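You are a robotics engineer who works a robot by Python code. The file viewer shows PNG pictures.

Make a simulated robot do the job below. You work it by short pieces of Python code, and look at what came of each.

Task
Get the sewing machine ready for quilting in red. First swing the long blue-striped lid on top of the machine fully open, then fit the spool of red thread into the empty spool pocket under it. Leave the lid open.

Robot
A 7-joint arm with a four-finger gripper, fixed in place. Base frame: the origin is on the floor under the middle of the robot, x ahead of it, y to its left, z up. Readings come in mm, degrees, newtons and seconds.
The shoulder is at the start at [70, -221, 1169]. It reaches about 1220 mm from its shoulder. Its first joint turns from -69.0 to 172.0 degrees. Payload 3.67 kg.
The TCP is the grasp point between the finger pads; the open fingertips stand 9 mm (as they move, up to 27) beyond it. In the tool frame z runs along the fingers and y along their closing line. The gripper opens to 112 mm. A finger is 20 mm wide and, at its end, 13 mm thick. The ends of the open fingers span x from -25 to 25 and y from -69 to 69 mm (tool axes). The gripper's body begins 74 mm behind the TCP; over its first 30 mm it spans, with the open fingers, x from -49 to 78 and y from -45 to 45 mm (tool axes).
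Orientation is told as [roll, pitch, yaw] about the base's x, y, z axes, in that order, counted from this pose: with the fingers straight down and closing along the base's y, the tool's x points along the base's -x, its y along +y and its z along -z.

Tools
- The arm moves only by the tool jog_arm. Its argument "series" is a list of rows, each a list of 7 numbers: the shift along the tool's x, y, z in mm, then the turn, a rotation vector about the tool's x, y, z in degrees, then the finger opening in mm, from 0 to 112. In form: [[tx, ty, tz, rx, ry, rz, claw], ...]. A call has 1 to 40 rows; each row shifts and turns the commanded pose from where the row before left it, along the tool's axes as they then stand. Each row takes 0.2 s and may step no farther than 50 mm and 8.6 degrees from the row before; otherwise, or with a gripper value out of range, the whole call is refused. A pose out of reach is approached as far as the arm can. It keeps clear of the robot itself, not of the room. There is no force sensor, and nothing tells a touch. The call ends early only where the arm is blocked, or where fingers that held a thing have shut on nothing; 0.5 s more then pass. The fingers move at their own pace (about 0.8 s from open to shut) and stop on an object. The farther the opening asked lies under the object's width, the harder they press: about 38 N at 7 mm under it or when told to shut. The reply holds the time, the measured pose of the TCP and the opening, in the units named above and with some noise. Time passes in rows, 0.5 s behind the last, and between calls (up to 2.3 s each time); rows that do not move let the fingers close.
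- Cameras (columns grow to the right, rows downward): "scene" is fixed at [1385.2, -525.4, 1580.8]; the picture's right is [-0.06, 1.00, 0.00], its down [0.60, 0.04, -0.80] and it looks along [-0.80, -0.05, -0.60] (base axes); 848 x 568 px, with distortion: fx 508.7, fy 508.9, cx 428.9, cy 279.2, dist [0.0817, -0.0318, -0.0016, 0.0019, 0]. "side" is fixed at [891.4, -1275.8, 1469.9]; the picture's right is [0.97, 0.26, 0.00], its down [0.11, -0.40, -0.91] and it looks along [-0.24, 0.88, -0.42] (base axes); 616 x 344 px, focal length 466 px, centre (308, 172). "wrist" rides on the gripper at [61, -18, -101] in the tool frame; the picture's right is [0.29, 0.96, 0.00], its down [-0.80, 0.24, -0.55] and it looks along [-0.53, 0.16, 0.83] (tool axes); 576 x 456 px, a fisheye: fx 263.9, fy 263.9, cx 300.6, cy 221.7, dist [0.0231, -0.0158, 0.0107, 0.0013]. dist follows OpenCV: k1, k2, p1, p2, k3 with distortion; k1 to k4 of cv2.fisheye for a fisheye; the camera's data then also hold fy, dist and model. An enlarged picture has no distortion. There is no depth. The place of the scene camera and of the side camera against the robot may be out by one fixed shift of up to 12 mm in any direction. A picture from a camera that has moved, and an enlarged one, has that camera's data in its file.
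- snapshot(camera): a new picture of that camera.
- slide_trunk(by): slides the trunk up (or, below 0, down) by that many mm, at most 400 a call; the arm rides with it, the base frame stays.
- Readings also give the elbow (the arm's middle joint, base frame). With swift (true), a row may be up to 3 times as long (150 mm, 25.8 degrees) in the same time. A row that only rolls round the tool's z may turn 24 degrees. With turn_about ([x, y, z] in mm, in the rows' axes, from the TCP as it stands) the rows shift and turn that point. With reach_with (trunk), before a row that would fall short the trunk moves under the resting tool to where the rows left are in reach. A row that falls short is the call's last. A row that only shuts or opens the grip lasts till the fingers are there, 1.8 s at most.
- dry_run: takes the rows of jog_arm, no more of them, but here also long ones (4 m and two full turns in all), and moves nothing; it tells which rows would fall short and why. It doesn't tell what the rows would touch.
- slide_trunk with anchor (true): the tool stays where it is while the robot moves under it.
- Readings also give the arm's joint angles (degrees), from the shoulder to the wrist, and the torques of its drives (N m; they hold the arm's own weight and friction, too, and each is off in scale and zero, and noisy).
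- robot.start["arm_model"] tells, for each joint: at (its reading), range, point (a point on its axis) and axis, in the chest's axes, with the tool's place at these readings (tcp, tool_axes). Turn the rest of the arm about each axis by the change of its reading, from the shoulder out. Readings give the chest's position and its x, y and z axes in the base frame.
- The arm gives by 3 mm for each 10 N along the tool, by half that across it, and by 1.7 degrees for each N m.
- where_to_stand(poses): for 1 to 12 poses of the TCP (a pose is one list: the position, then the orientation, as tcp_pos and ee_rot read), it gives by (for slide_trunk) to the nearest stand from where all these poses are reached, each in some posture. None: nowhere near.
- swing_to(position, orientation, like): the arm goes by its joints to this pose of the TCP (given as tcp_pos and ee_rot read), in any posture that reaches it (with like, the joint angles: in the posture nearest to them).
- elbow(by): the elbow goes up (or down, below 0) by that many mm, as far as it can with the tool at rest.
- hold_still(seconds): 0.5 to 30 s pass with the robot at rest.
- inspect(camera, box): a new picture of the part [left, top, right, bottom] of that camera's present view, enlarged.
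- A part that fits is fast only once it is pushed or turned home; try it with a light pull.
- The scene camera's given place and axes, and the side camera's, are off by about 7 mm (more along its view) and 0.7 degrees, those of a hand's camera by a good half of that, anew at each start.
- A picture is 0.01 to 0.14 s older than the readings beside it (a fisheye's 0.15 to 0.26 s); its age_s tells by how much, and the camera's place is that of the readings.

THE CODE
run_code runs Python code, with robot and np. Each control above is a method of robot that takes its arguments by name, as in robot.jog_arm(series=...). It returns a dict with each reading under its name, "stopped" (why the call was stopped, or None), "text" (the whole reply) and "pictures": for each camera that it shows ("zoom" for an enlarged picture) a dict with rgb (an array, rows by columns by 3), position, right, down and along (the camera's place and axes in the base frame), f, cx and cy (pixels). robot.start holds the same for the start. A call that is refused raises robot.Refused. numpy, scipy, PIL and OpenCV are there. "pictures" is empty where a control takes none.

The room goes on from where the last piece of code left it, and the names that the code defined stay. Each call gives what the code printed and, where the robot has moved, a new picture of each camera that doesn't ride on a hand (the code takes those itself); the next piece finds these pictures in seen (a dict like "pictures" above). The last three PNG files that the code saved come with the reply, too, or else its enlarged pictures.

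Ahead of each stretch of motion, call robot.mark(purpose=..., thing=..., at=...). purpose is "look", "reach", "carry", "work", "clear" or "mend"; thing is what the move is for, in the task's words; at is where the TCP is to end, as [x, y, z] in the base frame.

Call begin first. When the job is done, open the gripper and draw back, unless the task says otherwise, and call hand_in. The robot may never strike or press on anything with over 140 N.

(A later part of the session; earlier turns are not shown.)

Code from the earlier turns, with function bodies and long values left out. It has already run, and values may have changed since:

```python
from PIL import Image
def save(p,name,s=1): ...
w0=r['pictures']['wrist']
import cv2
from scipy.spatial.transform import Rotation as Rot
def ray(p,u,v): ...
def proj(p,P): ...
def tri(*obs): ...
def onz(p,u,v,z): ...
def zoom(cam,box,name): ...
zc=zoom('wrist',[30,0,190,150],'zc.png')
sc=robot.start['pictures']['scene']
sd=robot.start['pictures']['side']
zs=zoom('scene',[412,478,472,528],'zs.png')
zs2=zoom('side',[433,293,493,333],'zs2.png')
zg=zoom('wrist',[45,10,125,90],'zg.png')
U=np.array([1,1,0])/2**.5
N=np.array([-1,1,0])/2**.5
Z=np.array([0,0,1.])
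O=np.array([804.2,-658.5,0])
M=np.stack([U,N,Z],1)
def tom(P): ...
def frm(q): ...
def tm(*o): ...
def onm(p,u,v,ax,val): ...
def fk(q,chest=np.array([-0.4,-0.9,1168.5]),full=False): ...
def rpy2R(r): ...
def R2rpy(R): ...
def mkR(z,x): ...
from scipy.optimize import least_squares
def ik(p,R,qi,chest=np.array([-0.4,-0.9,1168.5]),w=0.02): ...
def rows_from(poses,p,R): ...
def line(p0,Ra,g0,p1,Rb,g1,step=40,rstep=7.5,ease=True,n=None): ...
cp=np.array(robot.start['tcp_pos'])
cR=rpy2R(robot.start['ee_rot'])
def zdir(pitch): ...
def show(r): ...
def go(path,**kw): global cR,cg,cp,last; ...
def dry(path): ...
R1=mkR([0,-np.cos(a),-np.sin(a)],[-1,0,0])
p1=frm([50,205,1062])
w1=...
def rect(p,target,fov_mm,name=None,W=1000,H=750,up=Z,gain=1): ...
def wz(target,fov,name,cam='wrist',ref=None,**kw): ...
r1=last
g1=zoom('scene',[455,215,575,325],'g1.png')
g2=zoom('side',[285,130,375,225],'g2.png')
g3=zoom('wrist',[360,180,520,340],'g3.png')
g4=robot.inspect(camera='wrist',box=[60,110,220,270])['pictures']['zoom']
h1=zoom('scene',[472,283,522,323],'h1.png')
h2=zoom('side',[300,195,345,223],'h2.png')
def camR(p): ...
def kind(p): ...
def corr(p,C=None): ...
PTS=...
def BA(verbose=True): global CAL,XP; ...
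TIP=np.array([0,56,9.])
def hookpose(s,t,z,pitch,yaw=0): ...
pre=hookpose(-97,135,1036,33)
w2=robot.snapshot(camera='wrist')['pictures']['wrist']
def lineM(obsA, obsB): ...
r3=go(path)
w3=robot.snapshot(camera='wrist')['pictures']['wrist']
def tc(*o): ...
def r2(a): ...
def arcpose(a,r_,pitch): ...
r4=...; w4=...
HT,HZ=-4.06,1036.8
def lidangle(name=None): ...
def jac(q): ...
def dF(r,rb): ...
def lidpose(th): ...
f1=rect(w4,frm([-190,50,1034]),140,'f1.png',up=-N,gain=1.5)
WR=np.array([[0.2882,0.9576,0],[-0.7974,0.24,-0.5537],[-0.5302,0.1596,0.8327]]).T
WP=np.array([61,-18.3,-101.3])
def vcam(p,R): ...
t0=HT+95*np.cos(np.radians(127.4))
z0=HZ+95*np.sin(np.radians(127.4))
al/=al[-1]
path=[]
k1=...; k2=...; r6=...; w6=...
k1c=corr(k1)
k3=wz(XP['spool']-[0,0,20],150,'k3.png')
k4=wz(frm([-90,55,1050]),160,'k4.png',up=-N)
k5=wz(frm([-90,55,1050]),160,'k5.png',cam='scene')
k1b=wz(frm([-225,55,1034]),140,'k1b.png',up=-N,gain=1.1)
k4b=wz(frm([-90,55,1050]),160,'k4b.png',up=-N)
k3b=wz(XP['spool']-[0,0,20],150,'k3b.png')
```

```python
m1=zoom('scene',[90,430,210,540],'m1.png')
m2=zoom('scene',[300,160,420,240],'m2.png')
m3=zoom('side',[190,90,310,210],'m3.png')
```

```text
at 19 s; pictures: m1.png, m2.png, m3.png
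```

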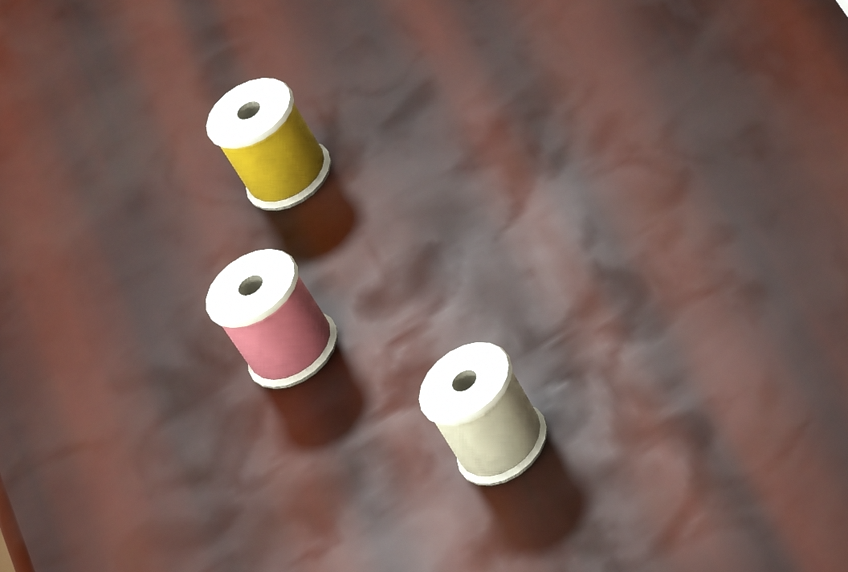

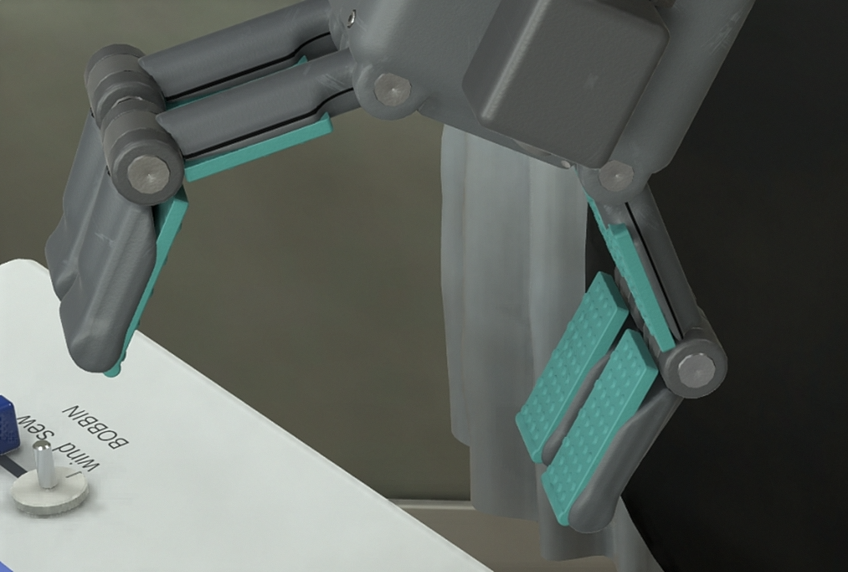

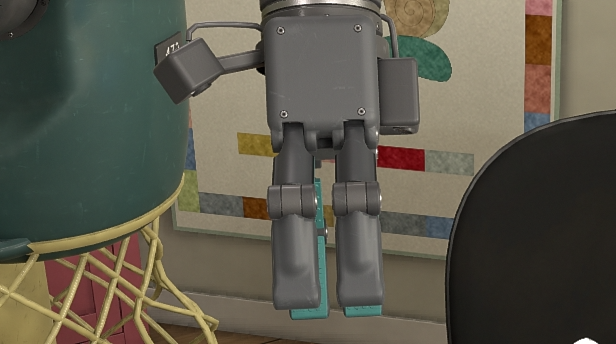

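```python
ST=[]
def addst(w,r,cmd=None):
    Rw=Rot.from_matrix(camR(w)@WR.T); pw=w['position']-Rw.as_matrix()@WP
    ps=[pw,np.array(r['tcp_pos'])];Rs_=[Rw.as_matrix(),rpy2R(r['ee_rot'])]
    if cmd is not None: ps+=[cmd[0]]*2;Rs_+=[cmd[1]]*2
    ST.append(dict(w=w,p=np.mean(ps,0),R=Rot.from_matrix(np.array(Rs_)).mean().as_matrix())); return len(ST)-1
WR=Rot.from_matrix(WR).as_matrix()
addst(w0,robot.start);addst(w1,r1,(p1,R1));addst(w2,dict(tcp_pos=[656.3,-648.3,1087.7],ee_rot=[-57.1,-0.3,45.1]),pre);addst(w3,r3,hookpose(-97,94,1067,33));addst(w4,r4,arcpose(85,95,20));addst(w6,r6,(cp,cR))
def stpose(i,S):
    d=S[i] if i<len(S) else np.zeros(6)
    return ST[i]['p']+d[:3],ST[i]['R']@Rot.from_rotvec(np.radians(d[3:])).as_matrix()
def sti(p):
    for i,s_ in enumerate(ST):
        if np.linalg.norm(s_['w']['position']-p['position'])<0.05: return i
def campose(k,i,C,S):
    c=C[k]
    if k<2: b=(sc,sd)[k]; o,R=np.array(b['position']),camR(b)
    else:
        pt,Rt=stpose(i,S); o,R=pt+Rt@WP,Rt@WR
    return o+R@c[:3],R@Rot.from_rotvec(np.radians(c[3:])).as_matrix()
def baseR(p):
    k=kind(p); return camR((sc,sd)[k]) if k<2 else camR(ST[sti(p)]['w'])
def corr(p):
    k=kind(p);o,R=campose(k,sti(p) if k==2 else None,CAL,SOFF)
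    q=dict(p);q['position']=o;q['right'],q['down'],q['along']=(R@np.linalg.inv(baseR(p))@camR(p)).T;return q
FIX=[]
for x,og,oh,os_,o4,om,om3 in [(24.5,(168,91),(190,151),(126,209),(489,171),(516,420),(291,316)),(5.5,(116,167),(193,251),(243,222),(486,271),(533,459),(328,315)),(-5.5,(93,206),(196,304),(300,234),(483,312),(543,481),(345,314)),(-24.5,(51,268),(199,410),(418,246),(481,391),(560,522),(382,312))]:
    P=np.array([x,56.3,8.5]); FIX+=[(1,P,g3,*og),(1,P,h1,*oh),(1,P,h2,*os_),(1,P*[1,-1,1],g4,*o4),(5,P,m2,*om),(5,P,m3,*om3)]
PTS['P2']=PTS['P2'][:2]
PTS['spool'].append((k3,483,261))
PTS.update(
 s1a=[(k4,602,176),(k5,293,302)],s1b=[(k4,621,174),(k5,293,302)],
 pk1=[(k1,722,450),(k2,467,192)],pk2=[(k1,281,421),(k2,663,397)],wire=[(k1,110,288),(k2,662,437)],
 pk3=[(k1,294,126),(f1,536,152)],
 yel=[(m1,248,110),(w4,866/2-0.25,131/2-0.25),(zc,242,526)],pink=[(m1,251,285),(w4,833/2-.25,181/2-.25),(zc,273,562)],cream=[(m1,464,380),(w4,829/2-.25,253/2-.25)],
 ruler=[(k5,838,294),(zg,527,340)])
PTS['s1a']=[(k4,602,176),(k5,303,312)]
PTS['s2a']=[(k4,313,225),(k5,469,478)];PTS['s2b']=[(k4,335,222),(k5,455,464)]
PTS['s1c']=[(k4,608,468),(k5,543,220)];PTS['s2c']=[(k4,322,494),(k5,701,367)]
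def prep(p,u,v):
    k=kind(p); return k,(sti(p) if k==2 else None),np.linalg.inv(baseR(p))@ray(p,u,v)[1]
def BA(verbose=True):
    global CAL,XP,SOFF,FG
    names=list(PTS); X0=np.array([tri(*PTS[n])[0] for n in names]); ns=len(ST)
    sig=np.array([[9,9,12,.7,.7,.7],[9,9,12,.7,.7,.7],[3,3,4,.4,.4,.4]]); ss=np.array([.6,.6,.6,.12,.12,.12])
    OB=[(j,*prep(*o)) for j,n in enumerate(names) for o in PTS[n]]; FB=[(i,P,*prep(p,u,v)) for i,P,p,u,v in FIX]
    def f(x,raw=False):
        C=x[:18].reshape(3,6);S=x[18:18+6*ns].reshape(-1,6);fg=x[18+6*ns:20+6*ns];X=x[20+6*ns:].reshape(-1,3)
        out=[(C/sig).ravel(),(S/ss).ravel(),fg/0.8];rr=[]
        cams={(k,i):campose(k,i,C,S) for k,i in [(0,None),(1,None)]+[(2,i) for i in range(ns)]}
        sp=[stpose(i,S) for i in range(ns)]
        for j,k,i,dc in OB:
            o,R=cams[k,i];d=R@dc;d/=np.linalg.norm(d);v=X[j]-o;e=v-d*(v@d);out.append(e/(0.4 if k<2 else 0.2+np.linalg.norm(v)*0.001));rr.append(np.linalg.norm(e))
        for i0,P,k,i,dc in FB:
            o,R=cams[k,i];d=R@dc;d/=np.linalg.norm(d);v=sp[i0][0]+sp[i0][1]@(P+[0,np.sign(P[1])*fg[0],fg[1]])-o;e=v-d*(v@d);out.append(e/0.6);rr.append(np.linalg.norm(e))
        return rr if raw else np.concatenate(out)
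    s=least_squares(f,np.r_[np.zeros(20+6*ns),X0.ravel()],loss='soft_l1',f_scale=2,x_scale='jac')
    CAL=s.x[:18].reshape(3,6);SOFF=s.x[18:18+6*ns].reshape(-1,6);FG=s.x[18+6*ns:20+6*ns];XP=dict(zip(names,s.x[20+6*ns:].reshape(-1,3)))
    print(CAL.round(2));print(SOFF.round(2),FG.round(2));rr=np.round(f(s.x,True),1)
    if verbose:
        for j,n in enumerate(names): print(n,tom(XP[n]),[float(rr[a]) for a,o in enumerate(OB) if o[0]==j])
        print(rr[len(OB):])
BA()
```

```text
[[ -3.65  -1.3  -11.75  -0.43   0.12   0.4 ]
 [ -4.04  -5.95   1.76  -0.1   -0.04   0.33]
 [ -0.02   0.63   2.51   0.52   0.3   -0.05]]
[[-0.01 -0.23  0.13 -0.01 -0.01 -0.07]
 [ 0.02 -0.47 -0.16 -0.04  0.04 -0.  ]
 [ 0.01  0.26 -0.29 -0.05 -0.09 -0.04]
 [ 0.    0.   -0.   -0.    0.   -0.  ]
 [ 0.03  0.45 -0.15 -0.03  0.04  0.05]
 [-0.04 -0.01  0.46  0.19  0.05  0.04]] [ 0.8  -0.51]
P1 [   3.7   -8.2 1035.1] [0.4, 0.1, 0.2]
P2 [ -38.4  109.6 1035.5] [0.1, 0.1]
P3 [ -62.6  113.9 1037.7] [0.2, 0.3, 0.0]
P4 [ -57.7   90.7 1067.4] [0.3, 0.2, 0.3, 0.2]
N [ -31.5  112.4 1013.5] [0.1, 0.0, 0.1]
LED [-135.6  116.2 1005.6] [0.1, 0.3, 0.0]
inner [-154.3  111.7 1032.4] [0.3, 0.4, 0.2]
hook [ -61.4  115.7 1021.3] [0.2, 0.8, 0.1]
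spool [218.8 -42.  879.9] [0.1, 0.2, 0.5, 0.2]
tapeA [-211.8   52.3 1069.9] [0.2, 0.2, 0.2]
tapeB [-202.5   52.3 1070.2] [0.2, 0.2]
tapeC [-182.5   -5.8 1056.7] [0.3, 0.3]
s1a [-111.    26.1 1055.8] [0.1, 0.1]
s1b [-114.2   26.2 1055.8] [0.1, 0.0]
pk1 [-254.9   65.7 1041.9] [0.1, 0.0]
pk2 [-194.7   65.2 1042.2] [0.2, 0.2]
wire [-172.2   52.7 1053.2] [0.3, 0.3]
pk3 [-196.3   16.6 1028.9] [0.3, 0.3]
yel [-275.3 -372.1  784.3] [0.0, 0.5, 1.5]
pink [-204.9 -391.9  784.7] [0.1, 0.3, 1.1]
cream [-125.1 -352.4  784.7] [0.0, 0.0]
ruler [-300.8  273.7  841. ] [0.0, 0.3]
s2a [ -59.9   25.8 1055.9] [0.1, 0.1]
s2b [ -64.1   25.8 1055.9] [0.0, 0.0]
s1c [-111.    72.7 1056. ] [0.4, 0.4]
s2c [ -63.7   72.2 1056.1] [0.4, 0.3]
[0.4 0.5 0.2 0.7 0.4 0.8 0.7 0.1 0.8 0.5 0.7 0.6 0.4 0.5 0.7 0.7 0.7 1.
 0.8 0.2 0.4 1.  0.8 0.6]
at 19 s; pictures: none, as the robot has not moved
```

```python
k1c=corr(k1)
print('top inner',[onm(k1c,*uv,2,1042.3) for uv in [(722,450),(281,421),(293,160),(713,202)]])
print('floor',onm(k1c,688,235,0,-254.7),onm(corr(k2),466,256,0,-254.7),onm(corr(k2),715,474,0,-189.7),onm(k1c,292,200,1,29.5))
SP=XP['spool'].copy();print(SP)
# overlay spool model
def overlay(p,pts,name,col=(0,0,255),base=None):
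    im=(p['rgb'] if base is None else base).copy()
    for P in pts:
        uv=proj(corr(p),P); cv2.polylines(im,[(uv*8).round().astype(np.int32)],False,col,1,cv2.LINE_AA,3)
    if name: Image.fromarray(im).save(name)
    return im
an=np.linspace(0,2*np.pi,60)
def circ(c,r_,a=np.array([1,0,0.]),b=np.array([0,1,0.])): return c+r_*(np.cos(an)[:,None]*a+np.sin(an)[:,None]*b)
ims=[overlay(p,[circ(SP,13.4),circ(SP-[0,0,39.5],13.4)],None) for p in (k3,zs,zs2)]
Image.fromarray(np.hstack([ims[0][180:524,350:620],ims[1][135:479,290:560],ims[2][:,170:440]])).resize((1620,688),Image.LANCZOS).save('ov.png')
print('edge',[onm(corr(k3),*uv,2,838) for uv in [(0,375),(1000,108)]],[onm(corr(zs2),*uv,2,838) for uv in [(200,0),(616,316)]])
print('cam box',[ (ST[1]['R'].T@(frm(tc(*o)[0])-ST[1]['p'])).round(1) for o in [((g1,520,305),(g2,388,108)),((g1,528,410),(g2,385,155)),((g1,628,290),(g2,395,80))]])
o,d=None,None
def ontool(p,i,u,v,ax,val):
    pt,Rt=stpose(i,SOFF);o,d=ray(corr(p),u,v);o=Rt.T@(o-pt);d=Rt.T@d;return (o+d*(val-o[ax])/d[ax]).round(1)
print([ontool(g1,1,*uv,0,-49) for uv in [(522,335),(526,412),(638,400),(634,322)]],[ontool(m2,5,*uv,0,-49) for uv in [(482,120),(606,166),(668,30)]])
print([ontool(g1,1,*uv,0,-30) for uv in [(485,422),(692,400),(680,240),(465,262)]])
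```

```text
top inner [array([-254.8,   65.7, 1042.3]), array([-194.6,   65.4, 1042.3]), array([-194.8,   28.4, 1042.3]), array([-255. ,   28.9, 1042.3])]
floor [-254.7   29.9 1032.1] [-254.7   65.4 1031.1] [-189.7   70.5 1030.7] [-196.    29.5 1031.2]
[ 988.62488827 -533.51741306  879.92003366]
edge [array([267.8,  19.9, 838. ]), array([ 263.5, -156.9,  838. ])] [array([266.3,  31.5, 838. ]), array([266.3, -90.8, 838. ])]
cam box [array([-48.1, -22.5, -84.1]), array([-47.9,  14.9, -84.3]), array([ -46.1,  -20.4, -116.4])]
[array([-49. , -17.2, -86. ]), array([-49. ,  13.3, -84.5]), array([ -49. ,   14.3, -118.8]), array([ -49. ,  -16.4, -119.6])] [array([-49. , -14.6, -86.9]), array([-49. ,  15.6, -87.4]), array([ -49. ,   13.8, -120.7])]
[array([-30. ,  31.1, -71.9]), array([ -30. ,   33. , -137.1]), array([ -30. ,  -30.6, -136.9]), array([-30. , -33.6, -72.2])]
at 19 s; pictures: ov.png
```

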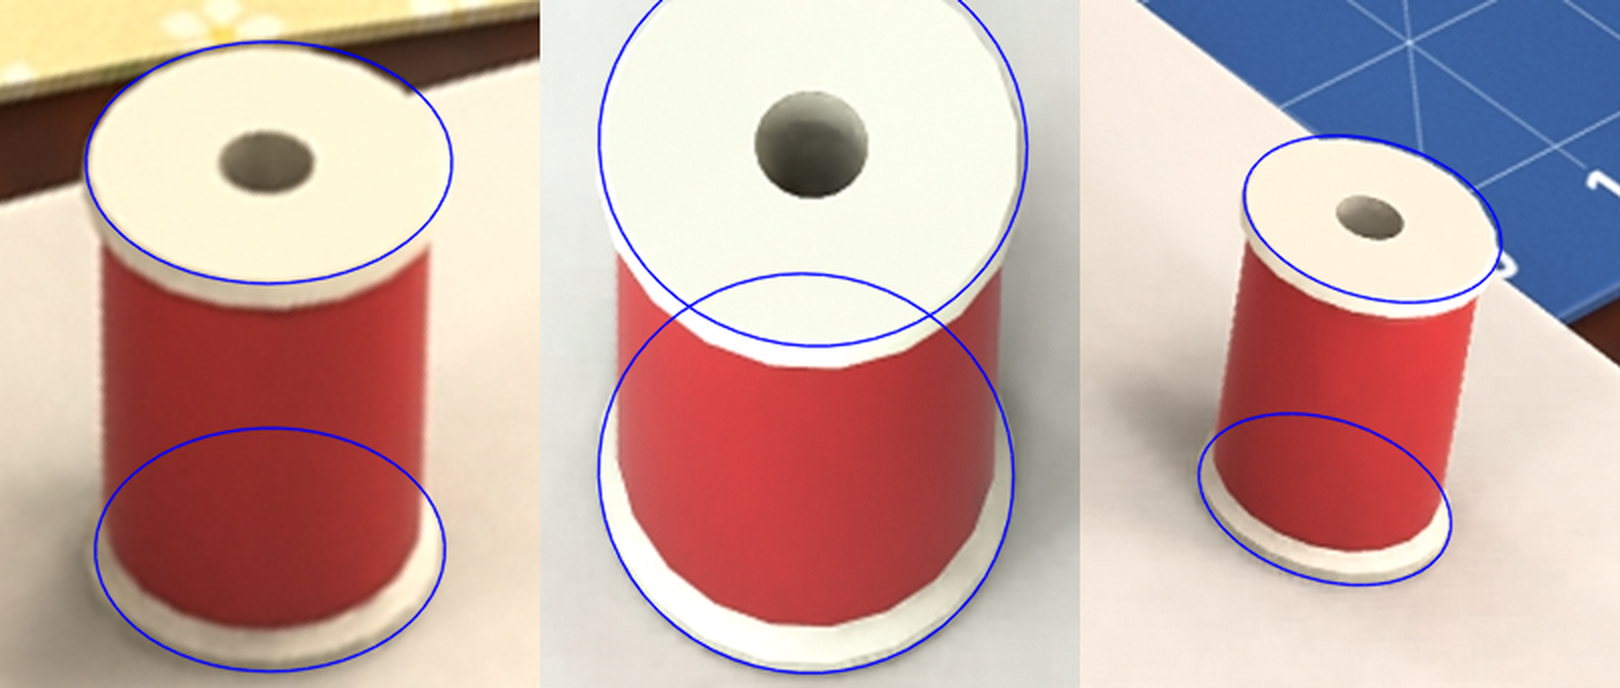

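```python
def bez(P,n=None,step=40,rotL=0):
    P=np.array(P,float); ts=np.linspace(0,1,400)
    from math import comb
    k=len(P)-1; C=sum(comb(k,i)*((1-ts)**(k-i)*ts**i)[:,None]*P[i] for i in range(k+1))
    L=np.r_[0,np.cumsum(np.linalg.norm(np.diff(C,axis=0),axis=1))]
    if n is None: n=int(np.ceil(max(L[-1]/step,rotL)))+3
    w=np.ones(n);w[:3]=w[-3:][::-1]=[.25,.5,.75]
    a=np.cumsum(w)/w.sum()
    return a,np.stack([np.interp(a*L[-1],L,C[:,i]) for i in range(3)],1)
def curve(P,Ra,Rb,g0,g1,r0=0,r1=1,step=40,n=None):
    rv=Rot.from_matrix(Ra.T@Rb).as_rotvec()
    a,C=bez(P,n,step,np.degrees(np.linalg.norm(rv))/7/(r1-r0))
    return [(c,Ra@Rot.from_rotvec(rv*np.clip((s-r0)/(r1-r0),0,1)).as_matrix(),g0+(g1-g0)*min(1,s*1.3)) for s,c in zip(a,C)]
def gpts(g):
    h=g/2; e=27 if g<90 else 9+18*(112-g)/22
    B=[((-25,25),(-h-13,h+13),(e-50,e)),((-28,28),(-h-18,h+18),(e-62,e-40)),((-32,32),(-36,36),(-140,-68)),((-49,-30),(-18,18),(-122,-83)),((50,85),(-38,5),(-135,-92)),((-40,40),(-40,40),(-265,-140))]
    out=[]
    for bx,by,bz in B: out.append(np.stack(np.meshgrid(np.linspace(*bx,6),np.linspace(*by,8),np.linspace(*bz,8)),-1).reshape(-1,3))
    return np.vstack(out)
OBS={'body':((-470,6),(-25,115),(745,1033)),'panel':((-470,-153),(100,175),(745,1033)),'hump':((-156,-8),(14,80),(1030,1057)),'lid':((-462,6),(-58,-4),(1030,1156)),'ext':((-310,269),(-200,296),(745,841)),'wire':((-178,-168),(42,56),(1030,1055)),'winder':((-375,-315),(60,100),(1030,1060))}
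def clear(path):
    out={}
    for i,(p,R,g) in enumerate(path):
        Q=(p+gpts(g)@R.T-O)@M
        for k,b in OBS.items():
            b=np.array(b); d=np.linalg.norm(np.maximum(0,np.maximum(b[:,0]-Q,Q-b[:,1])),axis=1).min()
            if k not in out or d<out[k][0]: out[k]=(round(float(d),1),i)
    return out
def grasppose(az,pitch,back=0,up=0,prot=3.0,h=3.5):
    az,pi_=np.radians([az,pitch]); hd=np.array([np.cos(az),np.sin(az),0])
    R=mkR(hd*np.cos(pi_)-Z*np.sin(pi_),Z)
    corner=np.array([SP[0],SP[1],841+h+up])+hd*(prot-back)
    return corner-R@[-25,0,27],R
Rp=mkR(-Z,-U)
for az in (-90,-95,-100):
    pg,Rg=grasppose(az,5); pp_,_=grasppose(az,5,45,14)
    A=curve([cp,frm([150,100,1200]),pp_+frm([40,40,170])-O,pp_],cR,Rg,112,56,0,0.9)
    B=line(pp_,Rg,56,pg,Rg,56,step=25,ease=False)
    print(az,clear(A),clear(B)['ext']); dry(A+B)
    q=np.array(last['joint angles'])
    for i,(pp,RR,g) in enumerate(A+B):
        q,e=ik(pp,RR,q)
        if i%4==0 or i==len(A+B)-1: print(i,q.round(0),round(e,1),fk(q,full=True)[2][3].round(0))
    pl=frm([-230,47,1100])
    C=curve([pg,pg+[0,20,300],pl+frm([150,50,120])-O,pl],Rg,Rp,27,27,0.1,0.85)
    for i,(pp,RR,g) in enumerate(C):
        q,e=ik(pp,RR,q)
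        if i%4==0 or i==len(C)-1: print(' c',i,q.round(0),round(e,1),fk(q,full=True)[2][3].round(0))
    print(clear(C))
    print(robot.where_to_stand(poses=[[float(v) for v in [*p_,*R2rpy(R_)]] for p_,R_ in ((pg,Rg),(pp_,Rg),(pl,Rp))])['text'])
```

```text
-90 {'body': (73.5, 4), 'panel': (90.1, 0), 'hump': (62.6, 4), 'lid': (21.8, 4), 'ext': (17.5, 17), 'wire': (98.9, 0), 'winder': (188.7, 0)} (3.5, 1)
20 every row is in reach
0 [138.  -6. -55. 101.  36. -33. -84.] 0.0 [ 430. -196. 1544.]
4 [126. -20. -59.  94.  26. -41. -77.] 0.0 [ 485.  -69. 1445.]
8 [119. -23. -49.  79.  -9. -51. -58.] 0.0 [ 509.  -44. 1384.]
12 [101. -22. -51.  59. -25. -63. -61.] 0.0 [ 558.  -54. 1239.]
16 [ 87. -16. -55.  44. -31. -67. -63.] 0.0 [ 575. -104. 1118.]
19 [ 84. -12. -55.  41. -32. -66. -63.] 0.0 [ 579. -142. 1096.]
 c 0 [ 85. -13. -55.  42. -32. -66. -63.] 0.0 [ 580. -138. 1103.]
 c 4 [ 99. -15. -50.  55. -26. -61. -68.] 0.0 [ 575. -110. 1229.]
 c 8 [121. -10. -40.  69. -14. -59. -75.] 0.0 [ 527. -153. 1409.]
 c 12 [138.   3. -35.  80.  -4. -58. -82.] 0.0 [ 438. -268. 1535.]
 c 16 [150.  21. -36.  83.   3. -61. -88.] 0.0 [ 334. -427. 1568.]
 c 20 [150.  27. -40.  83.   1. -58. -92.] 0.0 [ 319. -477. 1548.]
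{'body': (40.0, 20), 'panel': (48.0, 20), 'hump': (41.6, 18), 'lid': (9.3, 11), 'ext': (12.7, 0), 'wire': (30.8, 19), 'winder': (61.4, 20)}
by: -100.0
-95 {'body': (74.2, 4), 'panel': (90.2, 0), 'hump': (63.6, 4), 'lid': (20.6, 4), 'ext': (17.5, 17), 'wire': (98.9, 0), 'winder': (188.8, 0)} (3.5, 1)
20 every row is in reach
0 [138.  -6. -55. 101.  36. -33. -83.] 0.0 [ 430. -196. 1544.]
4 [125. -20. -60.  93.  26. -43. -76.] 0.0 [ 487.  -72. 1442.]
8 [117. -23. -52.  76.  -5. -55. -61.] 0.0 [ 517.  -45. 1369.]
12 [ 98. -20. -56.  53. -18. -69. -64.] 0.0 [ 565.  -68. 1216.]
16 [ 83. -13. -59.  34. -25. -76. -67.] 0.0 [ 578. -138. 1089.]
19 [ 81.  -9. -59.  31. -25. -75. -67.] 0.0 [ 579. -173. 1070.]
 c 0 [ 82.  -9. -59.  33. -25. -74. -67.] 0.0 [ 580. -167. 1078.]
 c 4 [ 97. -14. -55.  49. -20. -67. -71.] 0.0 [ 580. -122. 1206.]
 c 8 [118. -11. -45.  66.  -7. -62. -78.] 0.0 [ 537. -145. 1386.]
 c 12 [136.   0. -39.  79.   3. -60. -85.] 0.0 [ 454. -247. 1520.]
 c 16 [148.  18. -40.  83.  10. -61. -92.] 0.0 [ 354. -405. 1565.]
 c 20 [148.  24. -43.  83.   8. -58. -97.] 0.0 [ 341. -457. 1547.]
{'body': (40.0, 20), 'panel': (48.0, 20), 'hump': (41.6, 18), 'lid': (9.6, 11), 'ext': (12.7, 0), 'wire': (30.8, 19), 'winder': (61.4, 20)}
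by: -200.0
-100 {'body': (74.8, 4), 'panel': (90.3, 0), 'hump': (64.2, 3), 'lid': (19.4, 4), 'ext': (17.5, 17), 'wire': (99.0, 0), 'winder': (188.8, 0)} (3.5, 1)
20 every row is in reach
0 [138.  -6. -55. 101.  36. -33. -83.] 0.0 [ 431. -196. 1544.]
4 [125. -20. -60.  92.  26. -45. -75.] 0.0 [ 489.  -74. 1440.]
8 [114. -23. -55.  73.   0. -59. -63.] 0.0 [ 525.  -46. 1352.]
12 [ 95. -18. -61.  46. -13. -76. -67.] 0.0 [ 573.  -88. 1193.]
16 [ 78.  -4. -64.  13. -19. -91. -72.] 0.0 [ 576. -218. 1045.]
19 [ 76.   1. -64.   8. -18. -90. -72.] 0.4 [ 569. -260. 1025.]
 c 0 [ 75.   3. -64.   2. -18. -93. -74.] 0.5 [ 564. -285. 1018.]
 c 4 [ 84.   4. -57.   2. -16. -99. -78.] 33.5 [ 580. -293. 1093.]
 c 8 [  96.   11.  -40.    2.  -11. -108.  -80.] 87.6 [ 575. -345. 1193.]
 c 12 [ 104.   23.  -29.    2.   -1. -115.  -82.] 142.6 [ 533. -444. 1253.]
 c 16 [150.  21. -36.  83.   2. -61. -87.] 0.0 [ 330. -432. 1568.]
 c 20 [151.  27. -39.  83.  -0. -58. -91.] 0.0 [ 315. -481. 1549.]
{'body': (40.0, 20), 'panel': (48.0, 20), 'hump': (41.6, 18), 'lid': (10.0, 11), 'ext': (12.7, 0), 'wire': (30.8, 19), 'winder': (61.4, 20)}
by: None
at 19 s; pictures: scene, side
```

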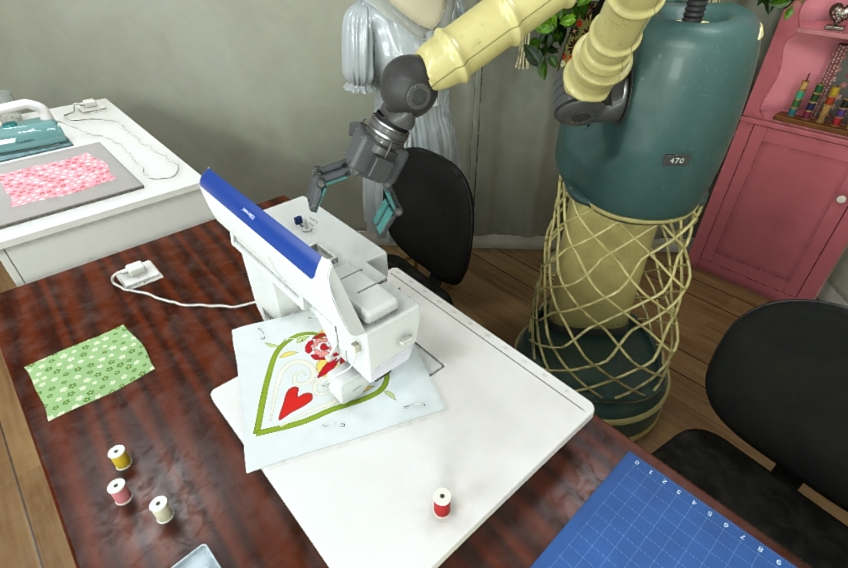

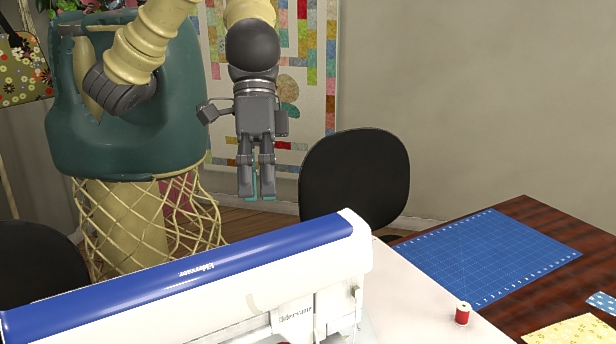

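```python
AZ=-93
pg,Rg=grasppose(AZ,5); pp_,_=grasppose(AZ,5,35,12)
A=curve([cp,frm([150,160,1210]),pp_+frm([40,40,150])-O,pp_],cR,Rg,112,52,0,0.9)
print(clear(A))
if dry(A):
    robot.mark(purpose='reach',thing='spool of red thread',at=[float(v) for v in pg])
    r7=go(A)
    w7=robot.snapshot(camera='wrist')['pictures']['wrist']; save(w7,'w7.png',2)
    i7=addst(w7,r7,(cp,cR))
    n1=wz(cp+cR@[0,0,-35],240,'n1.png',cam='scene')
    n2=wz(cp+cR@[0,0,20],160,'n2.png',cam='side')
    n3=wz(SP-[0,0,15],110,None)
```

```text
{'body': (77.0, 4), 'panel': (90.3, 0), 'hump': (69.3, 0), 'lid': (32.0, 0), 'ext': (15.5, 17), 'wire': (99.8, 0), 'winder': (188.5, 0)}
18 every row is in reach
{'stopped': None, 't': 24.5, 'tcp_pos': [993.1, -476.7, 883.2], 'ee_rot': [-2.9, 84.9, 84.3], 'finger_gap': 52.3, 'joint angles': [89.2, -8.0, -33.0, 37.7, -52.5, -76.9, -58.3], 'joint torques': [59.81, -0.76, -7.74, -11.19, -1.43, -0.96, -0.01], 'elbow': [587.2, -168.5, 1133.7], 'trunk travel left (down, up)': [-617.0, 223.0]} m [262.1  -5.  883.2]
err [ 1.5  0.2 -0.6] [ 0.08 -0.26  0.19]
at 24 s; pictures: scene, side, w7.png, n1.png, n2.png
```

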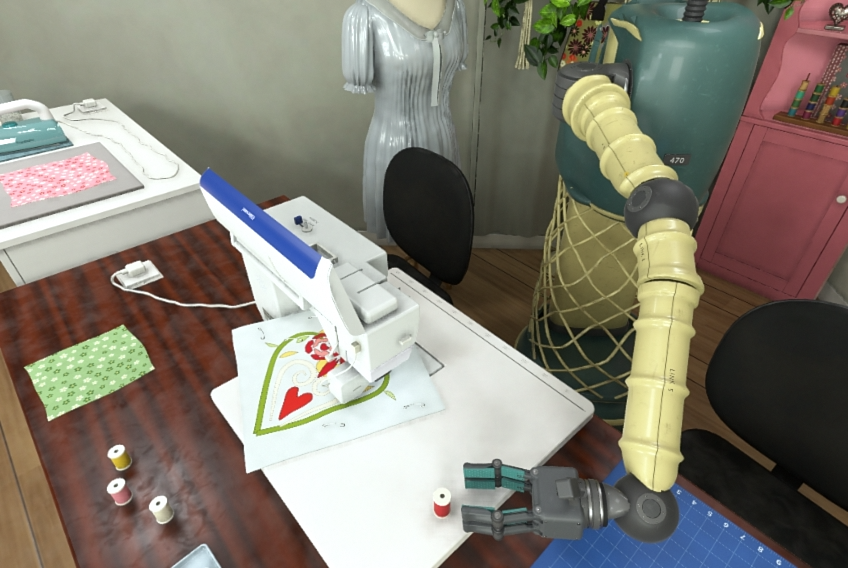

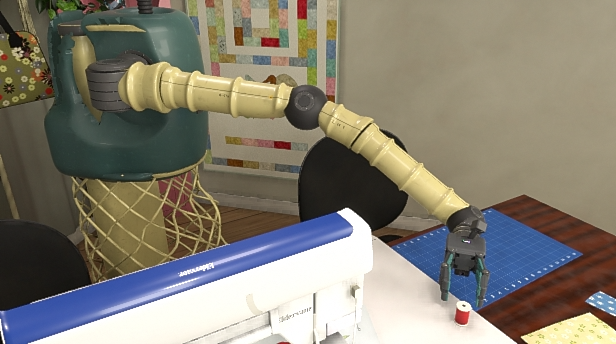

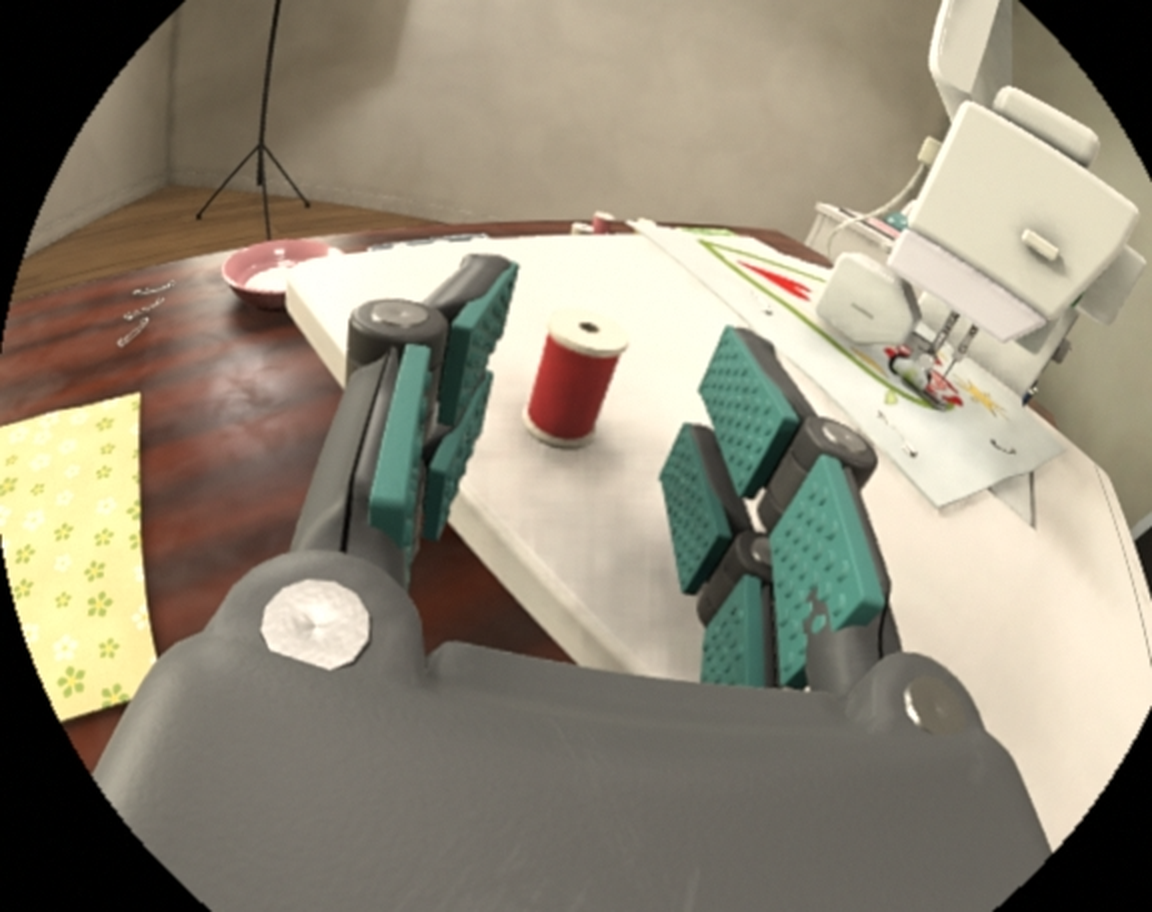

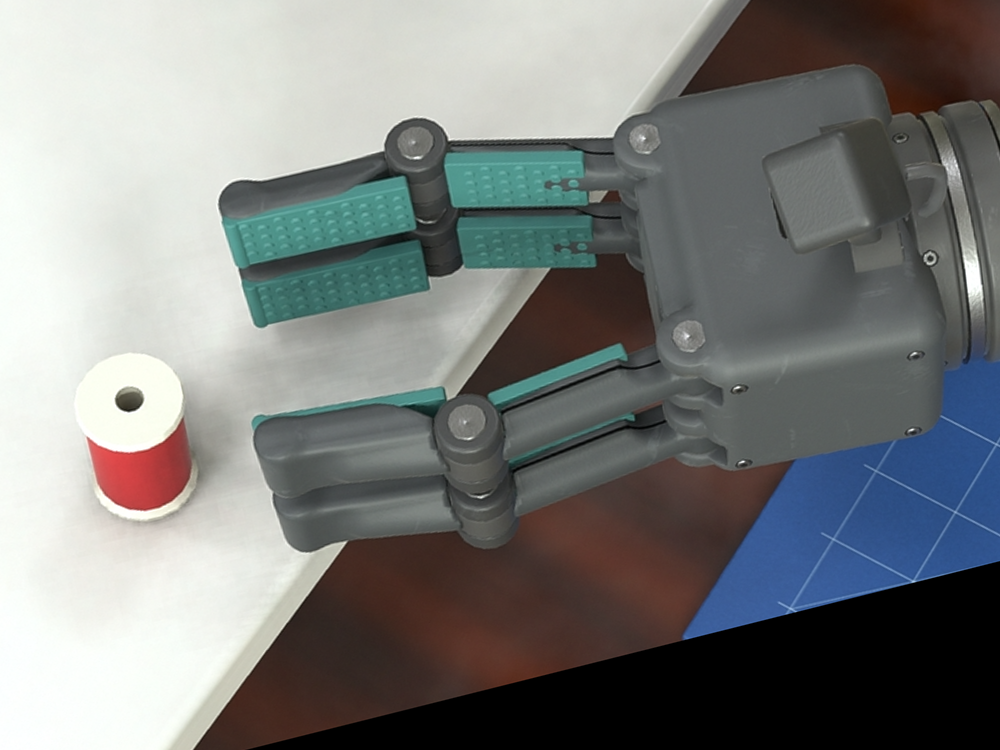

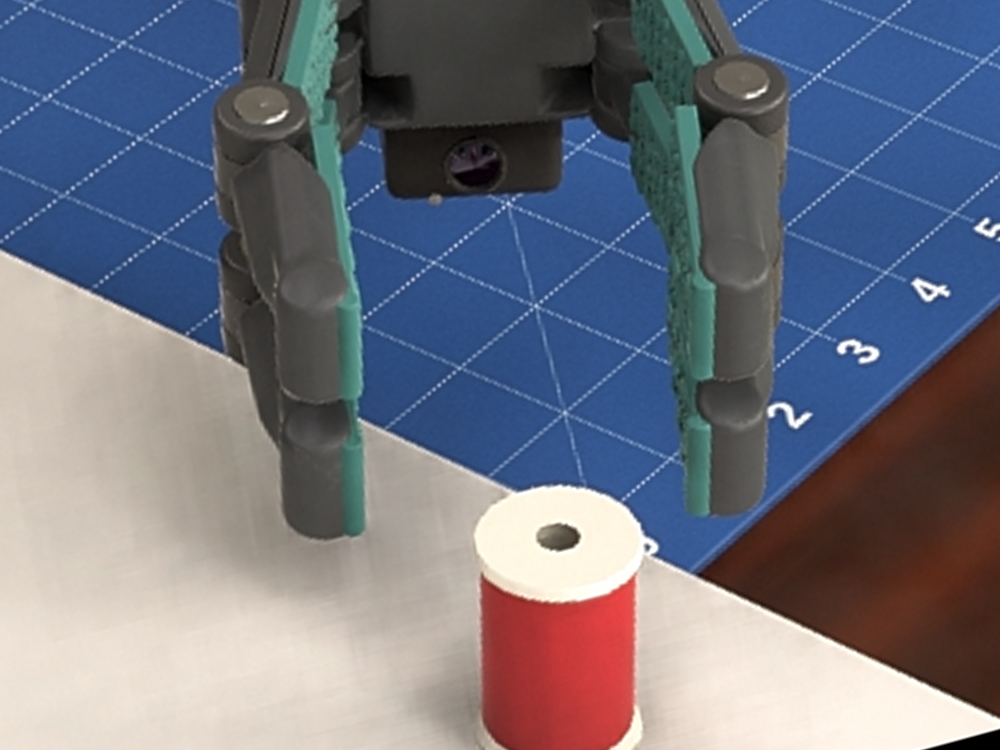

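```python
save(n3,'n3.png')
def tool(P): return (cR.T@(np.array(P)-cp)).round(1)
def tt(*o):
    X,r=tri(*[(corr(p),u,v) for p,u,v in o]); return tool(X),X,r
print('spool',tt((n1,129,399),(n2,558,537)),tt((n1,129,399),(n2,558,537),(w7,589/2-.25,327/2-.25)), tool(SP))
print('tip +y +x',tt((n1,224,220),(n2,358,303),(w7,728/2,326/2)))
print('tip +y -x',tt((n1,256,325),(n2,361,533),(w7,659/2,477/2)))
print('tip -y +x',tt((n1,253,417),(n2,696,283),(w7,519/2,266/2)))
print('knuckles',tt((n1,414,142),(n2,259,103),(w7,838/2,436/2)),tt((n1,464,421),(n2,742,76),(w7,398/2,314/2)))
print('base',tt((n1,643,138),(w7,933/2,706/2)),tt((n1,689,335),(w7,315/2,623/2)))
print('edge',[onm(corr(n1),*uv,2,836) for uv in [(748,0),(190,749)]],[onm(corr(n1),*uv,2,841) for uv in [(716,0),(160,749)]])
```

```text
spool (array([ 1. ,  0.1, 56.9]), array([ 988.5, -533.6,  879.8]), [0.2, 0.2]) (array([ 1.9, -1.7, 57.2]), array([ 990.3, -534. ,  880.7]), [1.0, 2.1, 2.9]) [ 1.1  0.  56.8]
tip +y +x (array([24.7, 28.8, 26.2]), array([ 961.4, -503.6,  906.1]), [1.4, 0.6, 1.9])
tip +y -x (array([-25.5,  28.3,  26. ]), array([ 962.1, -499. ,  856.1]), [1.1, 1.2, 2.3])
tip -y +x (array([ 24.4, -25.5,  25.3]), array([1015.6, -505.5,  905.9]), [0.9, 1.6, 2.4])
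knuckles (array([ 25.3,  41.2, -22.1]), array([ 951.5, -454.9,  910.9]), [0.8, 1.5, 2.2]) (array([ 26.2, -38. , -23.6]), array([1030.7, -457.7,  911.9]), [1.5, 1.9, 3.0])
base (array([ 21.9,  32.7, -77.2]), array([ 962.9, -400.3,  912.3]), [0.4, 0.4]) (array([ 27.6, -27.7, -78.9]), array([1023.2, -402.2,  918.1]), [1.9, 1.9])
edge [array([271.2, 170.1, 836. ]), array([270.6, -96.1, 836. ])] [array([265.4, 162.1, 841. ]), array([ 266. , -101.5,  841. ])]
at 24 s; pictures: n3.png
```

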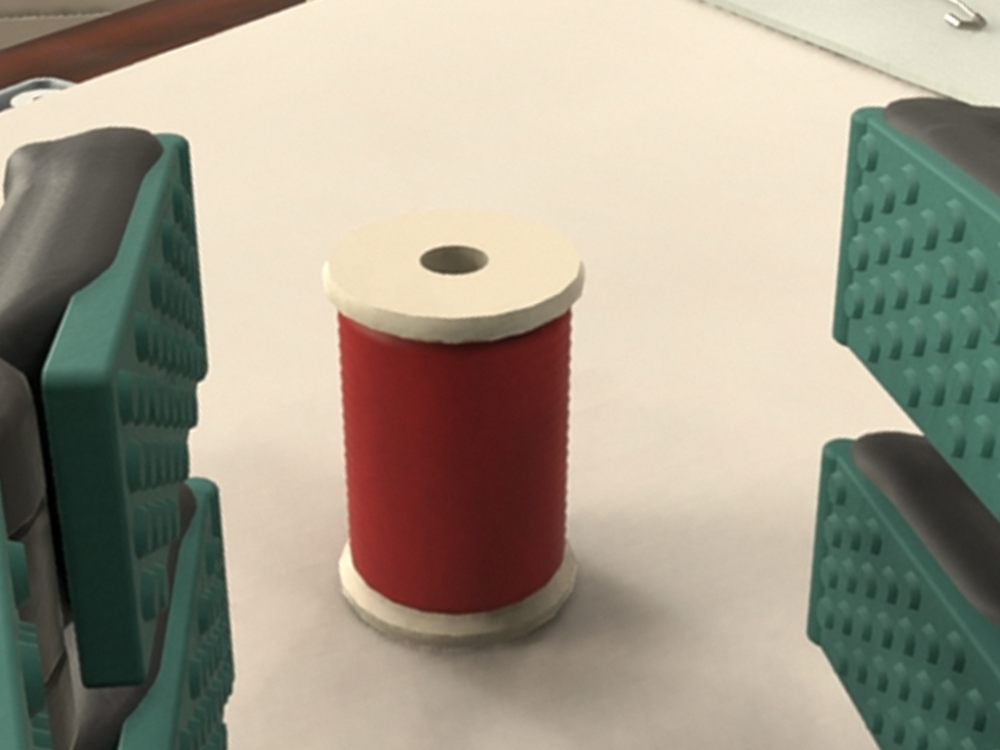

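```python
print(tool(ST[i7]['p']),np.degrees(Rot.from_matrix(cR.T@ST[i7]['R']).as_rotvec()), r7['chest position'],r7['chest axes'])
print('tip +y +x',tt((n1,224,220),(n2,358,303)))
print('tip +y -x',tt((n1,256,325),(n2,361,533)))
print('tip -y +x',tt((n1,253,417),(n2,696,283)))
print('knuckles',tt((n1,414,142),(n2,259,103)),tt((n1,464,421),(n2,742,76)))
print('wrist: spool',[ontool(n3,i7,454,260,2,z) for z in (55,57,59)])
print('wrist: tips',ontool(n3,i7,853,112,0,24.5),ontool(n3,i7,808,638,0,-24.5),ontool(n3,i7,186,138,0,24.5))
d=np.linalg.norm(ray(n3,322,272)[1]-ray(n3,586,272)[1]);print(d, 26.8/d)
```

```text
[-0.2 -0.5 -0.5] [ 0.13095978 -0.06823134  0.11562959] [0.4, -0.8, 1170.1] [[1.0, 0.0001, -0.0003], [-0.0001, 1.0, 0.0003], [0.0003, -0.0003, 1.0]]
tip +y +x (array([24.8, 29.8, 26.1]), array([ 960.4, -503.4,  906.2]), [0.5, 0.5])
tip +y -x (array([-25.4,  29.5,  25.8]), array([ 960.9, -498.8,  856.2]), [0.0, 0.0])
tip -y +x (array([ 24.6, -24.2,  25.7]), array([1014.3, -505.8,  906. ]), [0.4, 0.4])
knuckles (array([ 25.4,  42.2, -22.8]), array([ 950.5, -454.2,  911. ]), [0.4, 0.4]) (array([ 26.4, -36.5, -22.7]), array([1029.1, -458.5,  912. ]), [0.4, 0.4])
wrist: spool [array([ 2.8, -3.7, 55. ]), array([ 2. , -3.6, 57. ]), array([ 1.3, -3.4, 59. ])]
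wrist: tips [24.5 26.7 26.4] [-24.5  25.8  23.5] [ 24.5 -27.2  26. ]
0.16170422398200576 165.73469350424804
at 24 s; pictures: none, as the robot has not moved
```

```python
SP=SP-3.0*cR[:,1]
OBS['ext']=((-310,271.5),(-200,296),(745,841))
pg,Rg=grasppose(AZ,5,prot=4.0,h=3.5)
print([tom(pg+Rg@[-49,y,-83]) for y in (-18,18)])
path=[(cp+(pg-cp)*a,Rg,g) for a,g in ((0.15,52),(0.45,52),(0.75,48),(0.93,44),(1,40))]+[(pg,Rg,40),(pg,Rg,30),(pg,Rg,21),(pg,Rg,21)]
if dry(path):
    robot.mark(purpose='reach',thing='spool of red thread',at=[float(v) for v in pg])
    r8=go(path)
    w8=robot.snapshot(camera='wrist')['pictures']['wrist']
    i8=addst(w8,r8,(cp,cR))
    o1=wz(cp+cR@[0,0,-25],220,'o1.png',cam='scene')
    o2=wz(cp+cR@[0,0,20],160,'o2.png',cam='side')
    o3=wz(SP-[0,0,15],90,'o3.png')
```

```text
[array([312.9,  14.4, 830.2]), array([288.8,  41.2, 830.2])]
9 every row is in reach
{'stopped': None, 't': 26.8, 'tcp_pos': [993.2, -513.8, 870.8], 'ee_rot': [-3.7, 85.3, 83.4], 'finger_gap': 27.0, 'joint angles': [86.9, -5.0, -33.8, 34.0, -52.8, -76.4, -59.2], 'joint torques': [57.54, -1.74, -7.38, -11.92, -1.12, -0.74, 0.05], 'elbow': [585.5, -196.3, 1110.2], 'trunk travel left (down, up)': [-617.0, 223.0]} m [236.  -31.3 870.8]
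err [ 0.5 -0.8 -1. ] [-0.32 -0.29  0.09]
at 27 s; pictures: scene, side, o1.png, o2.png, o3.png
```

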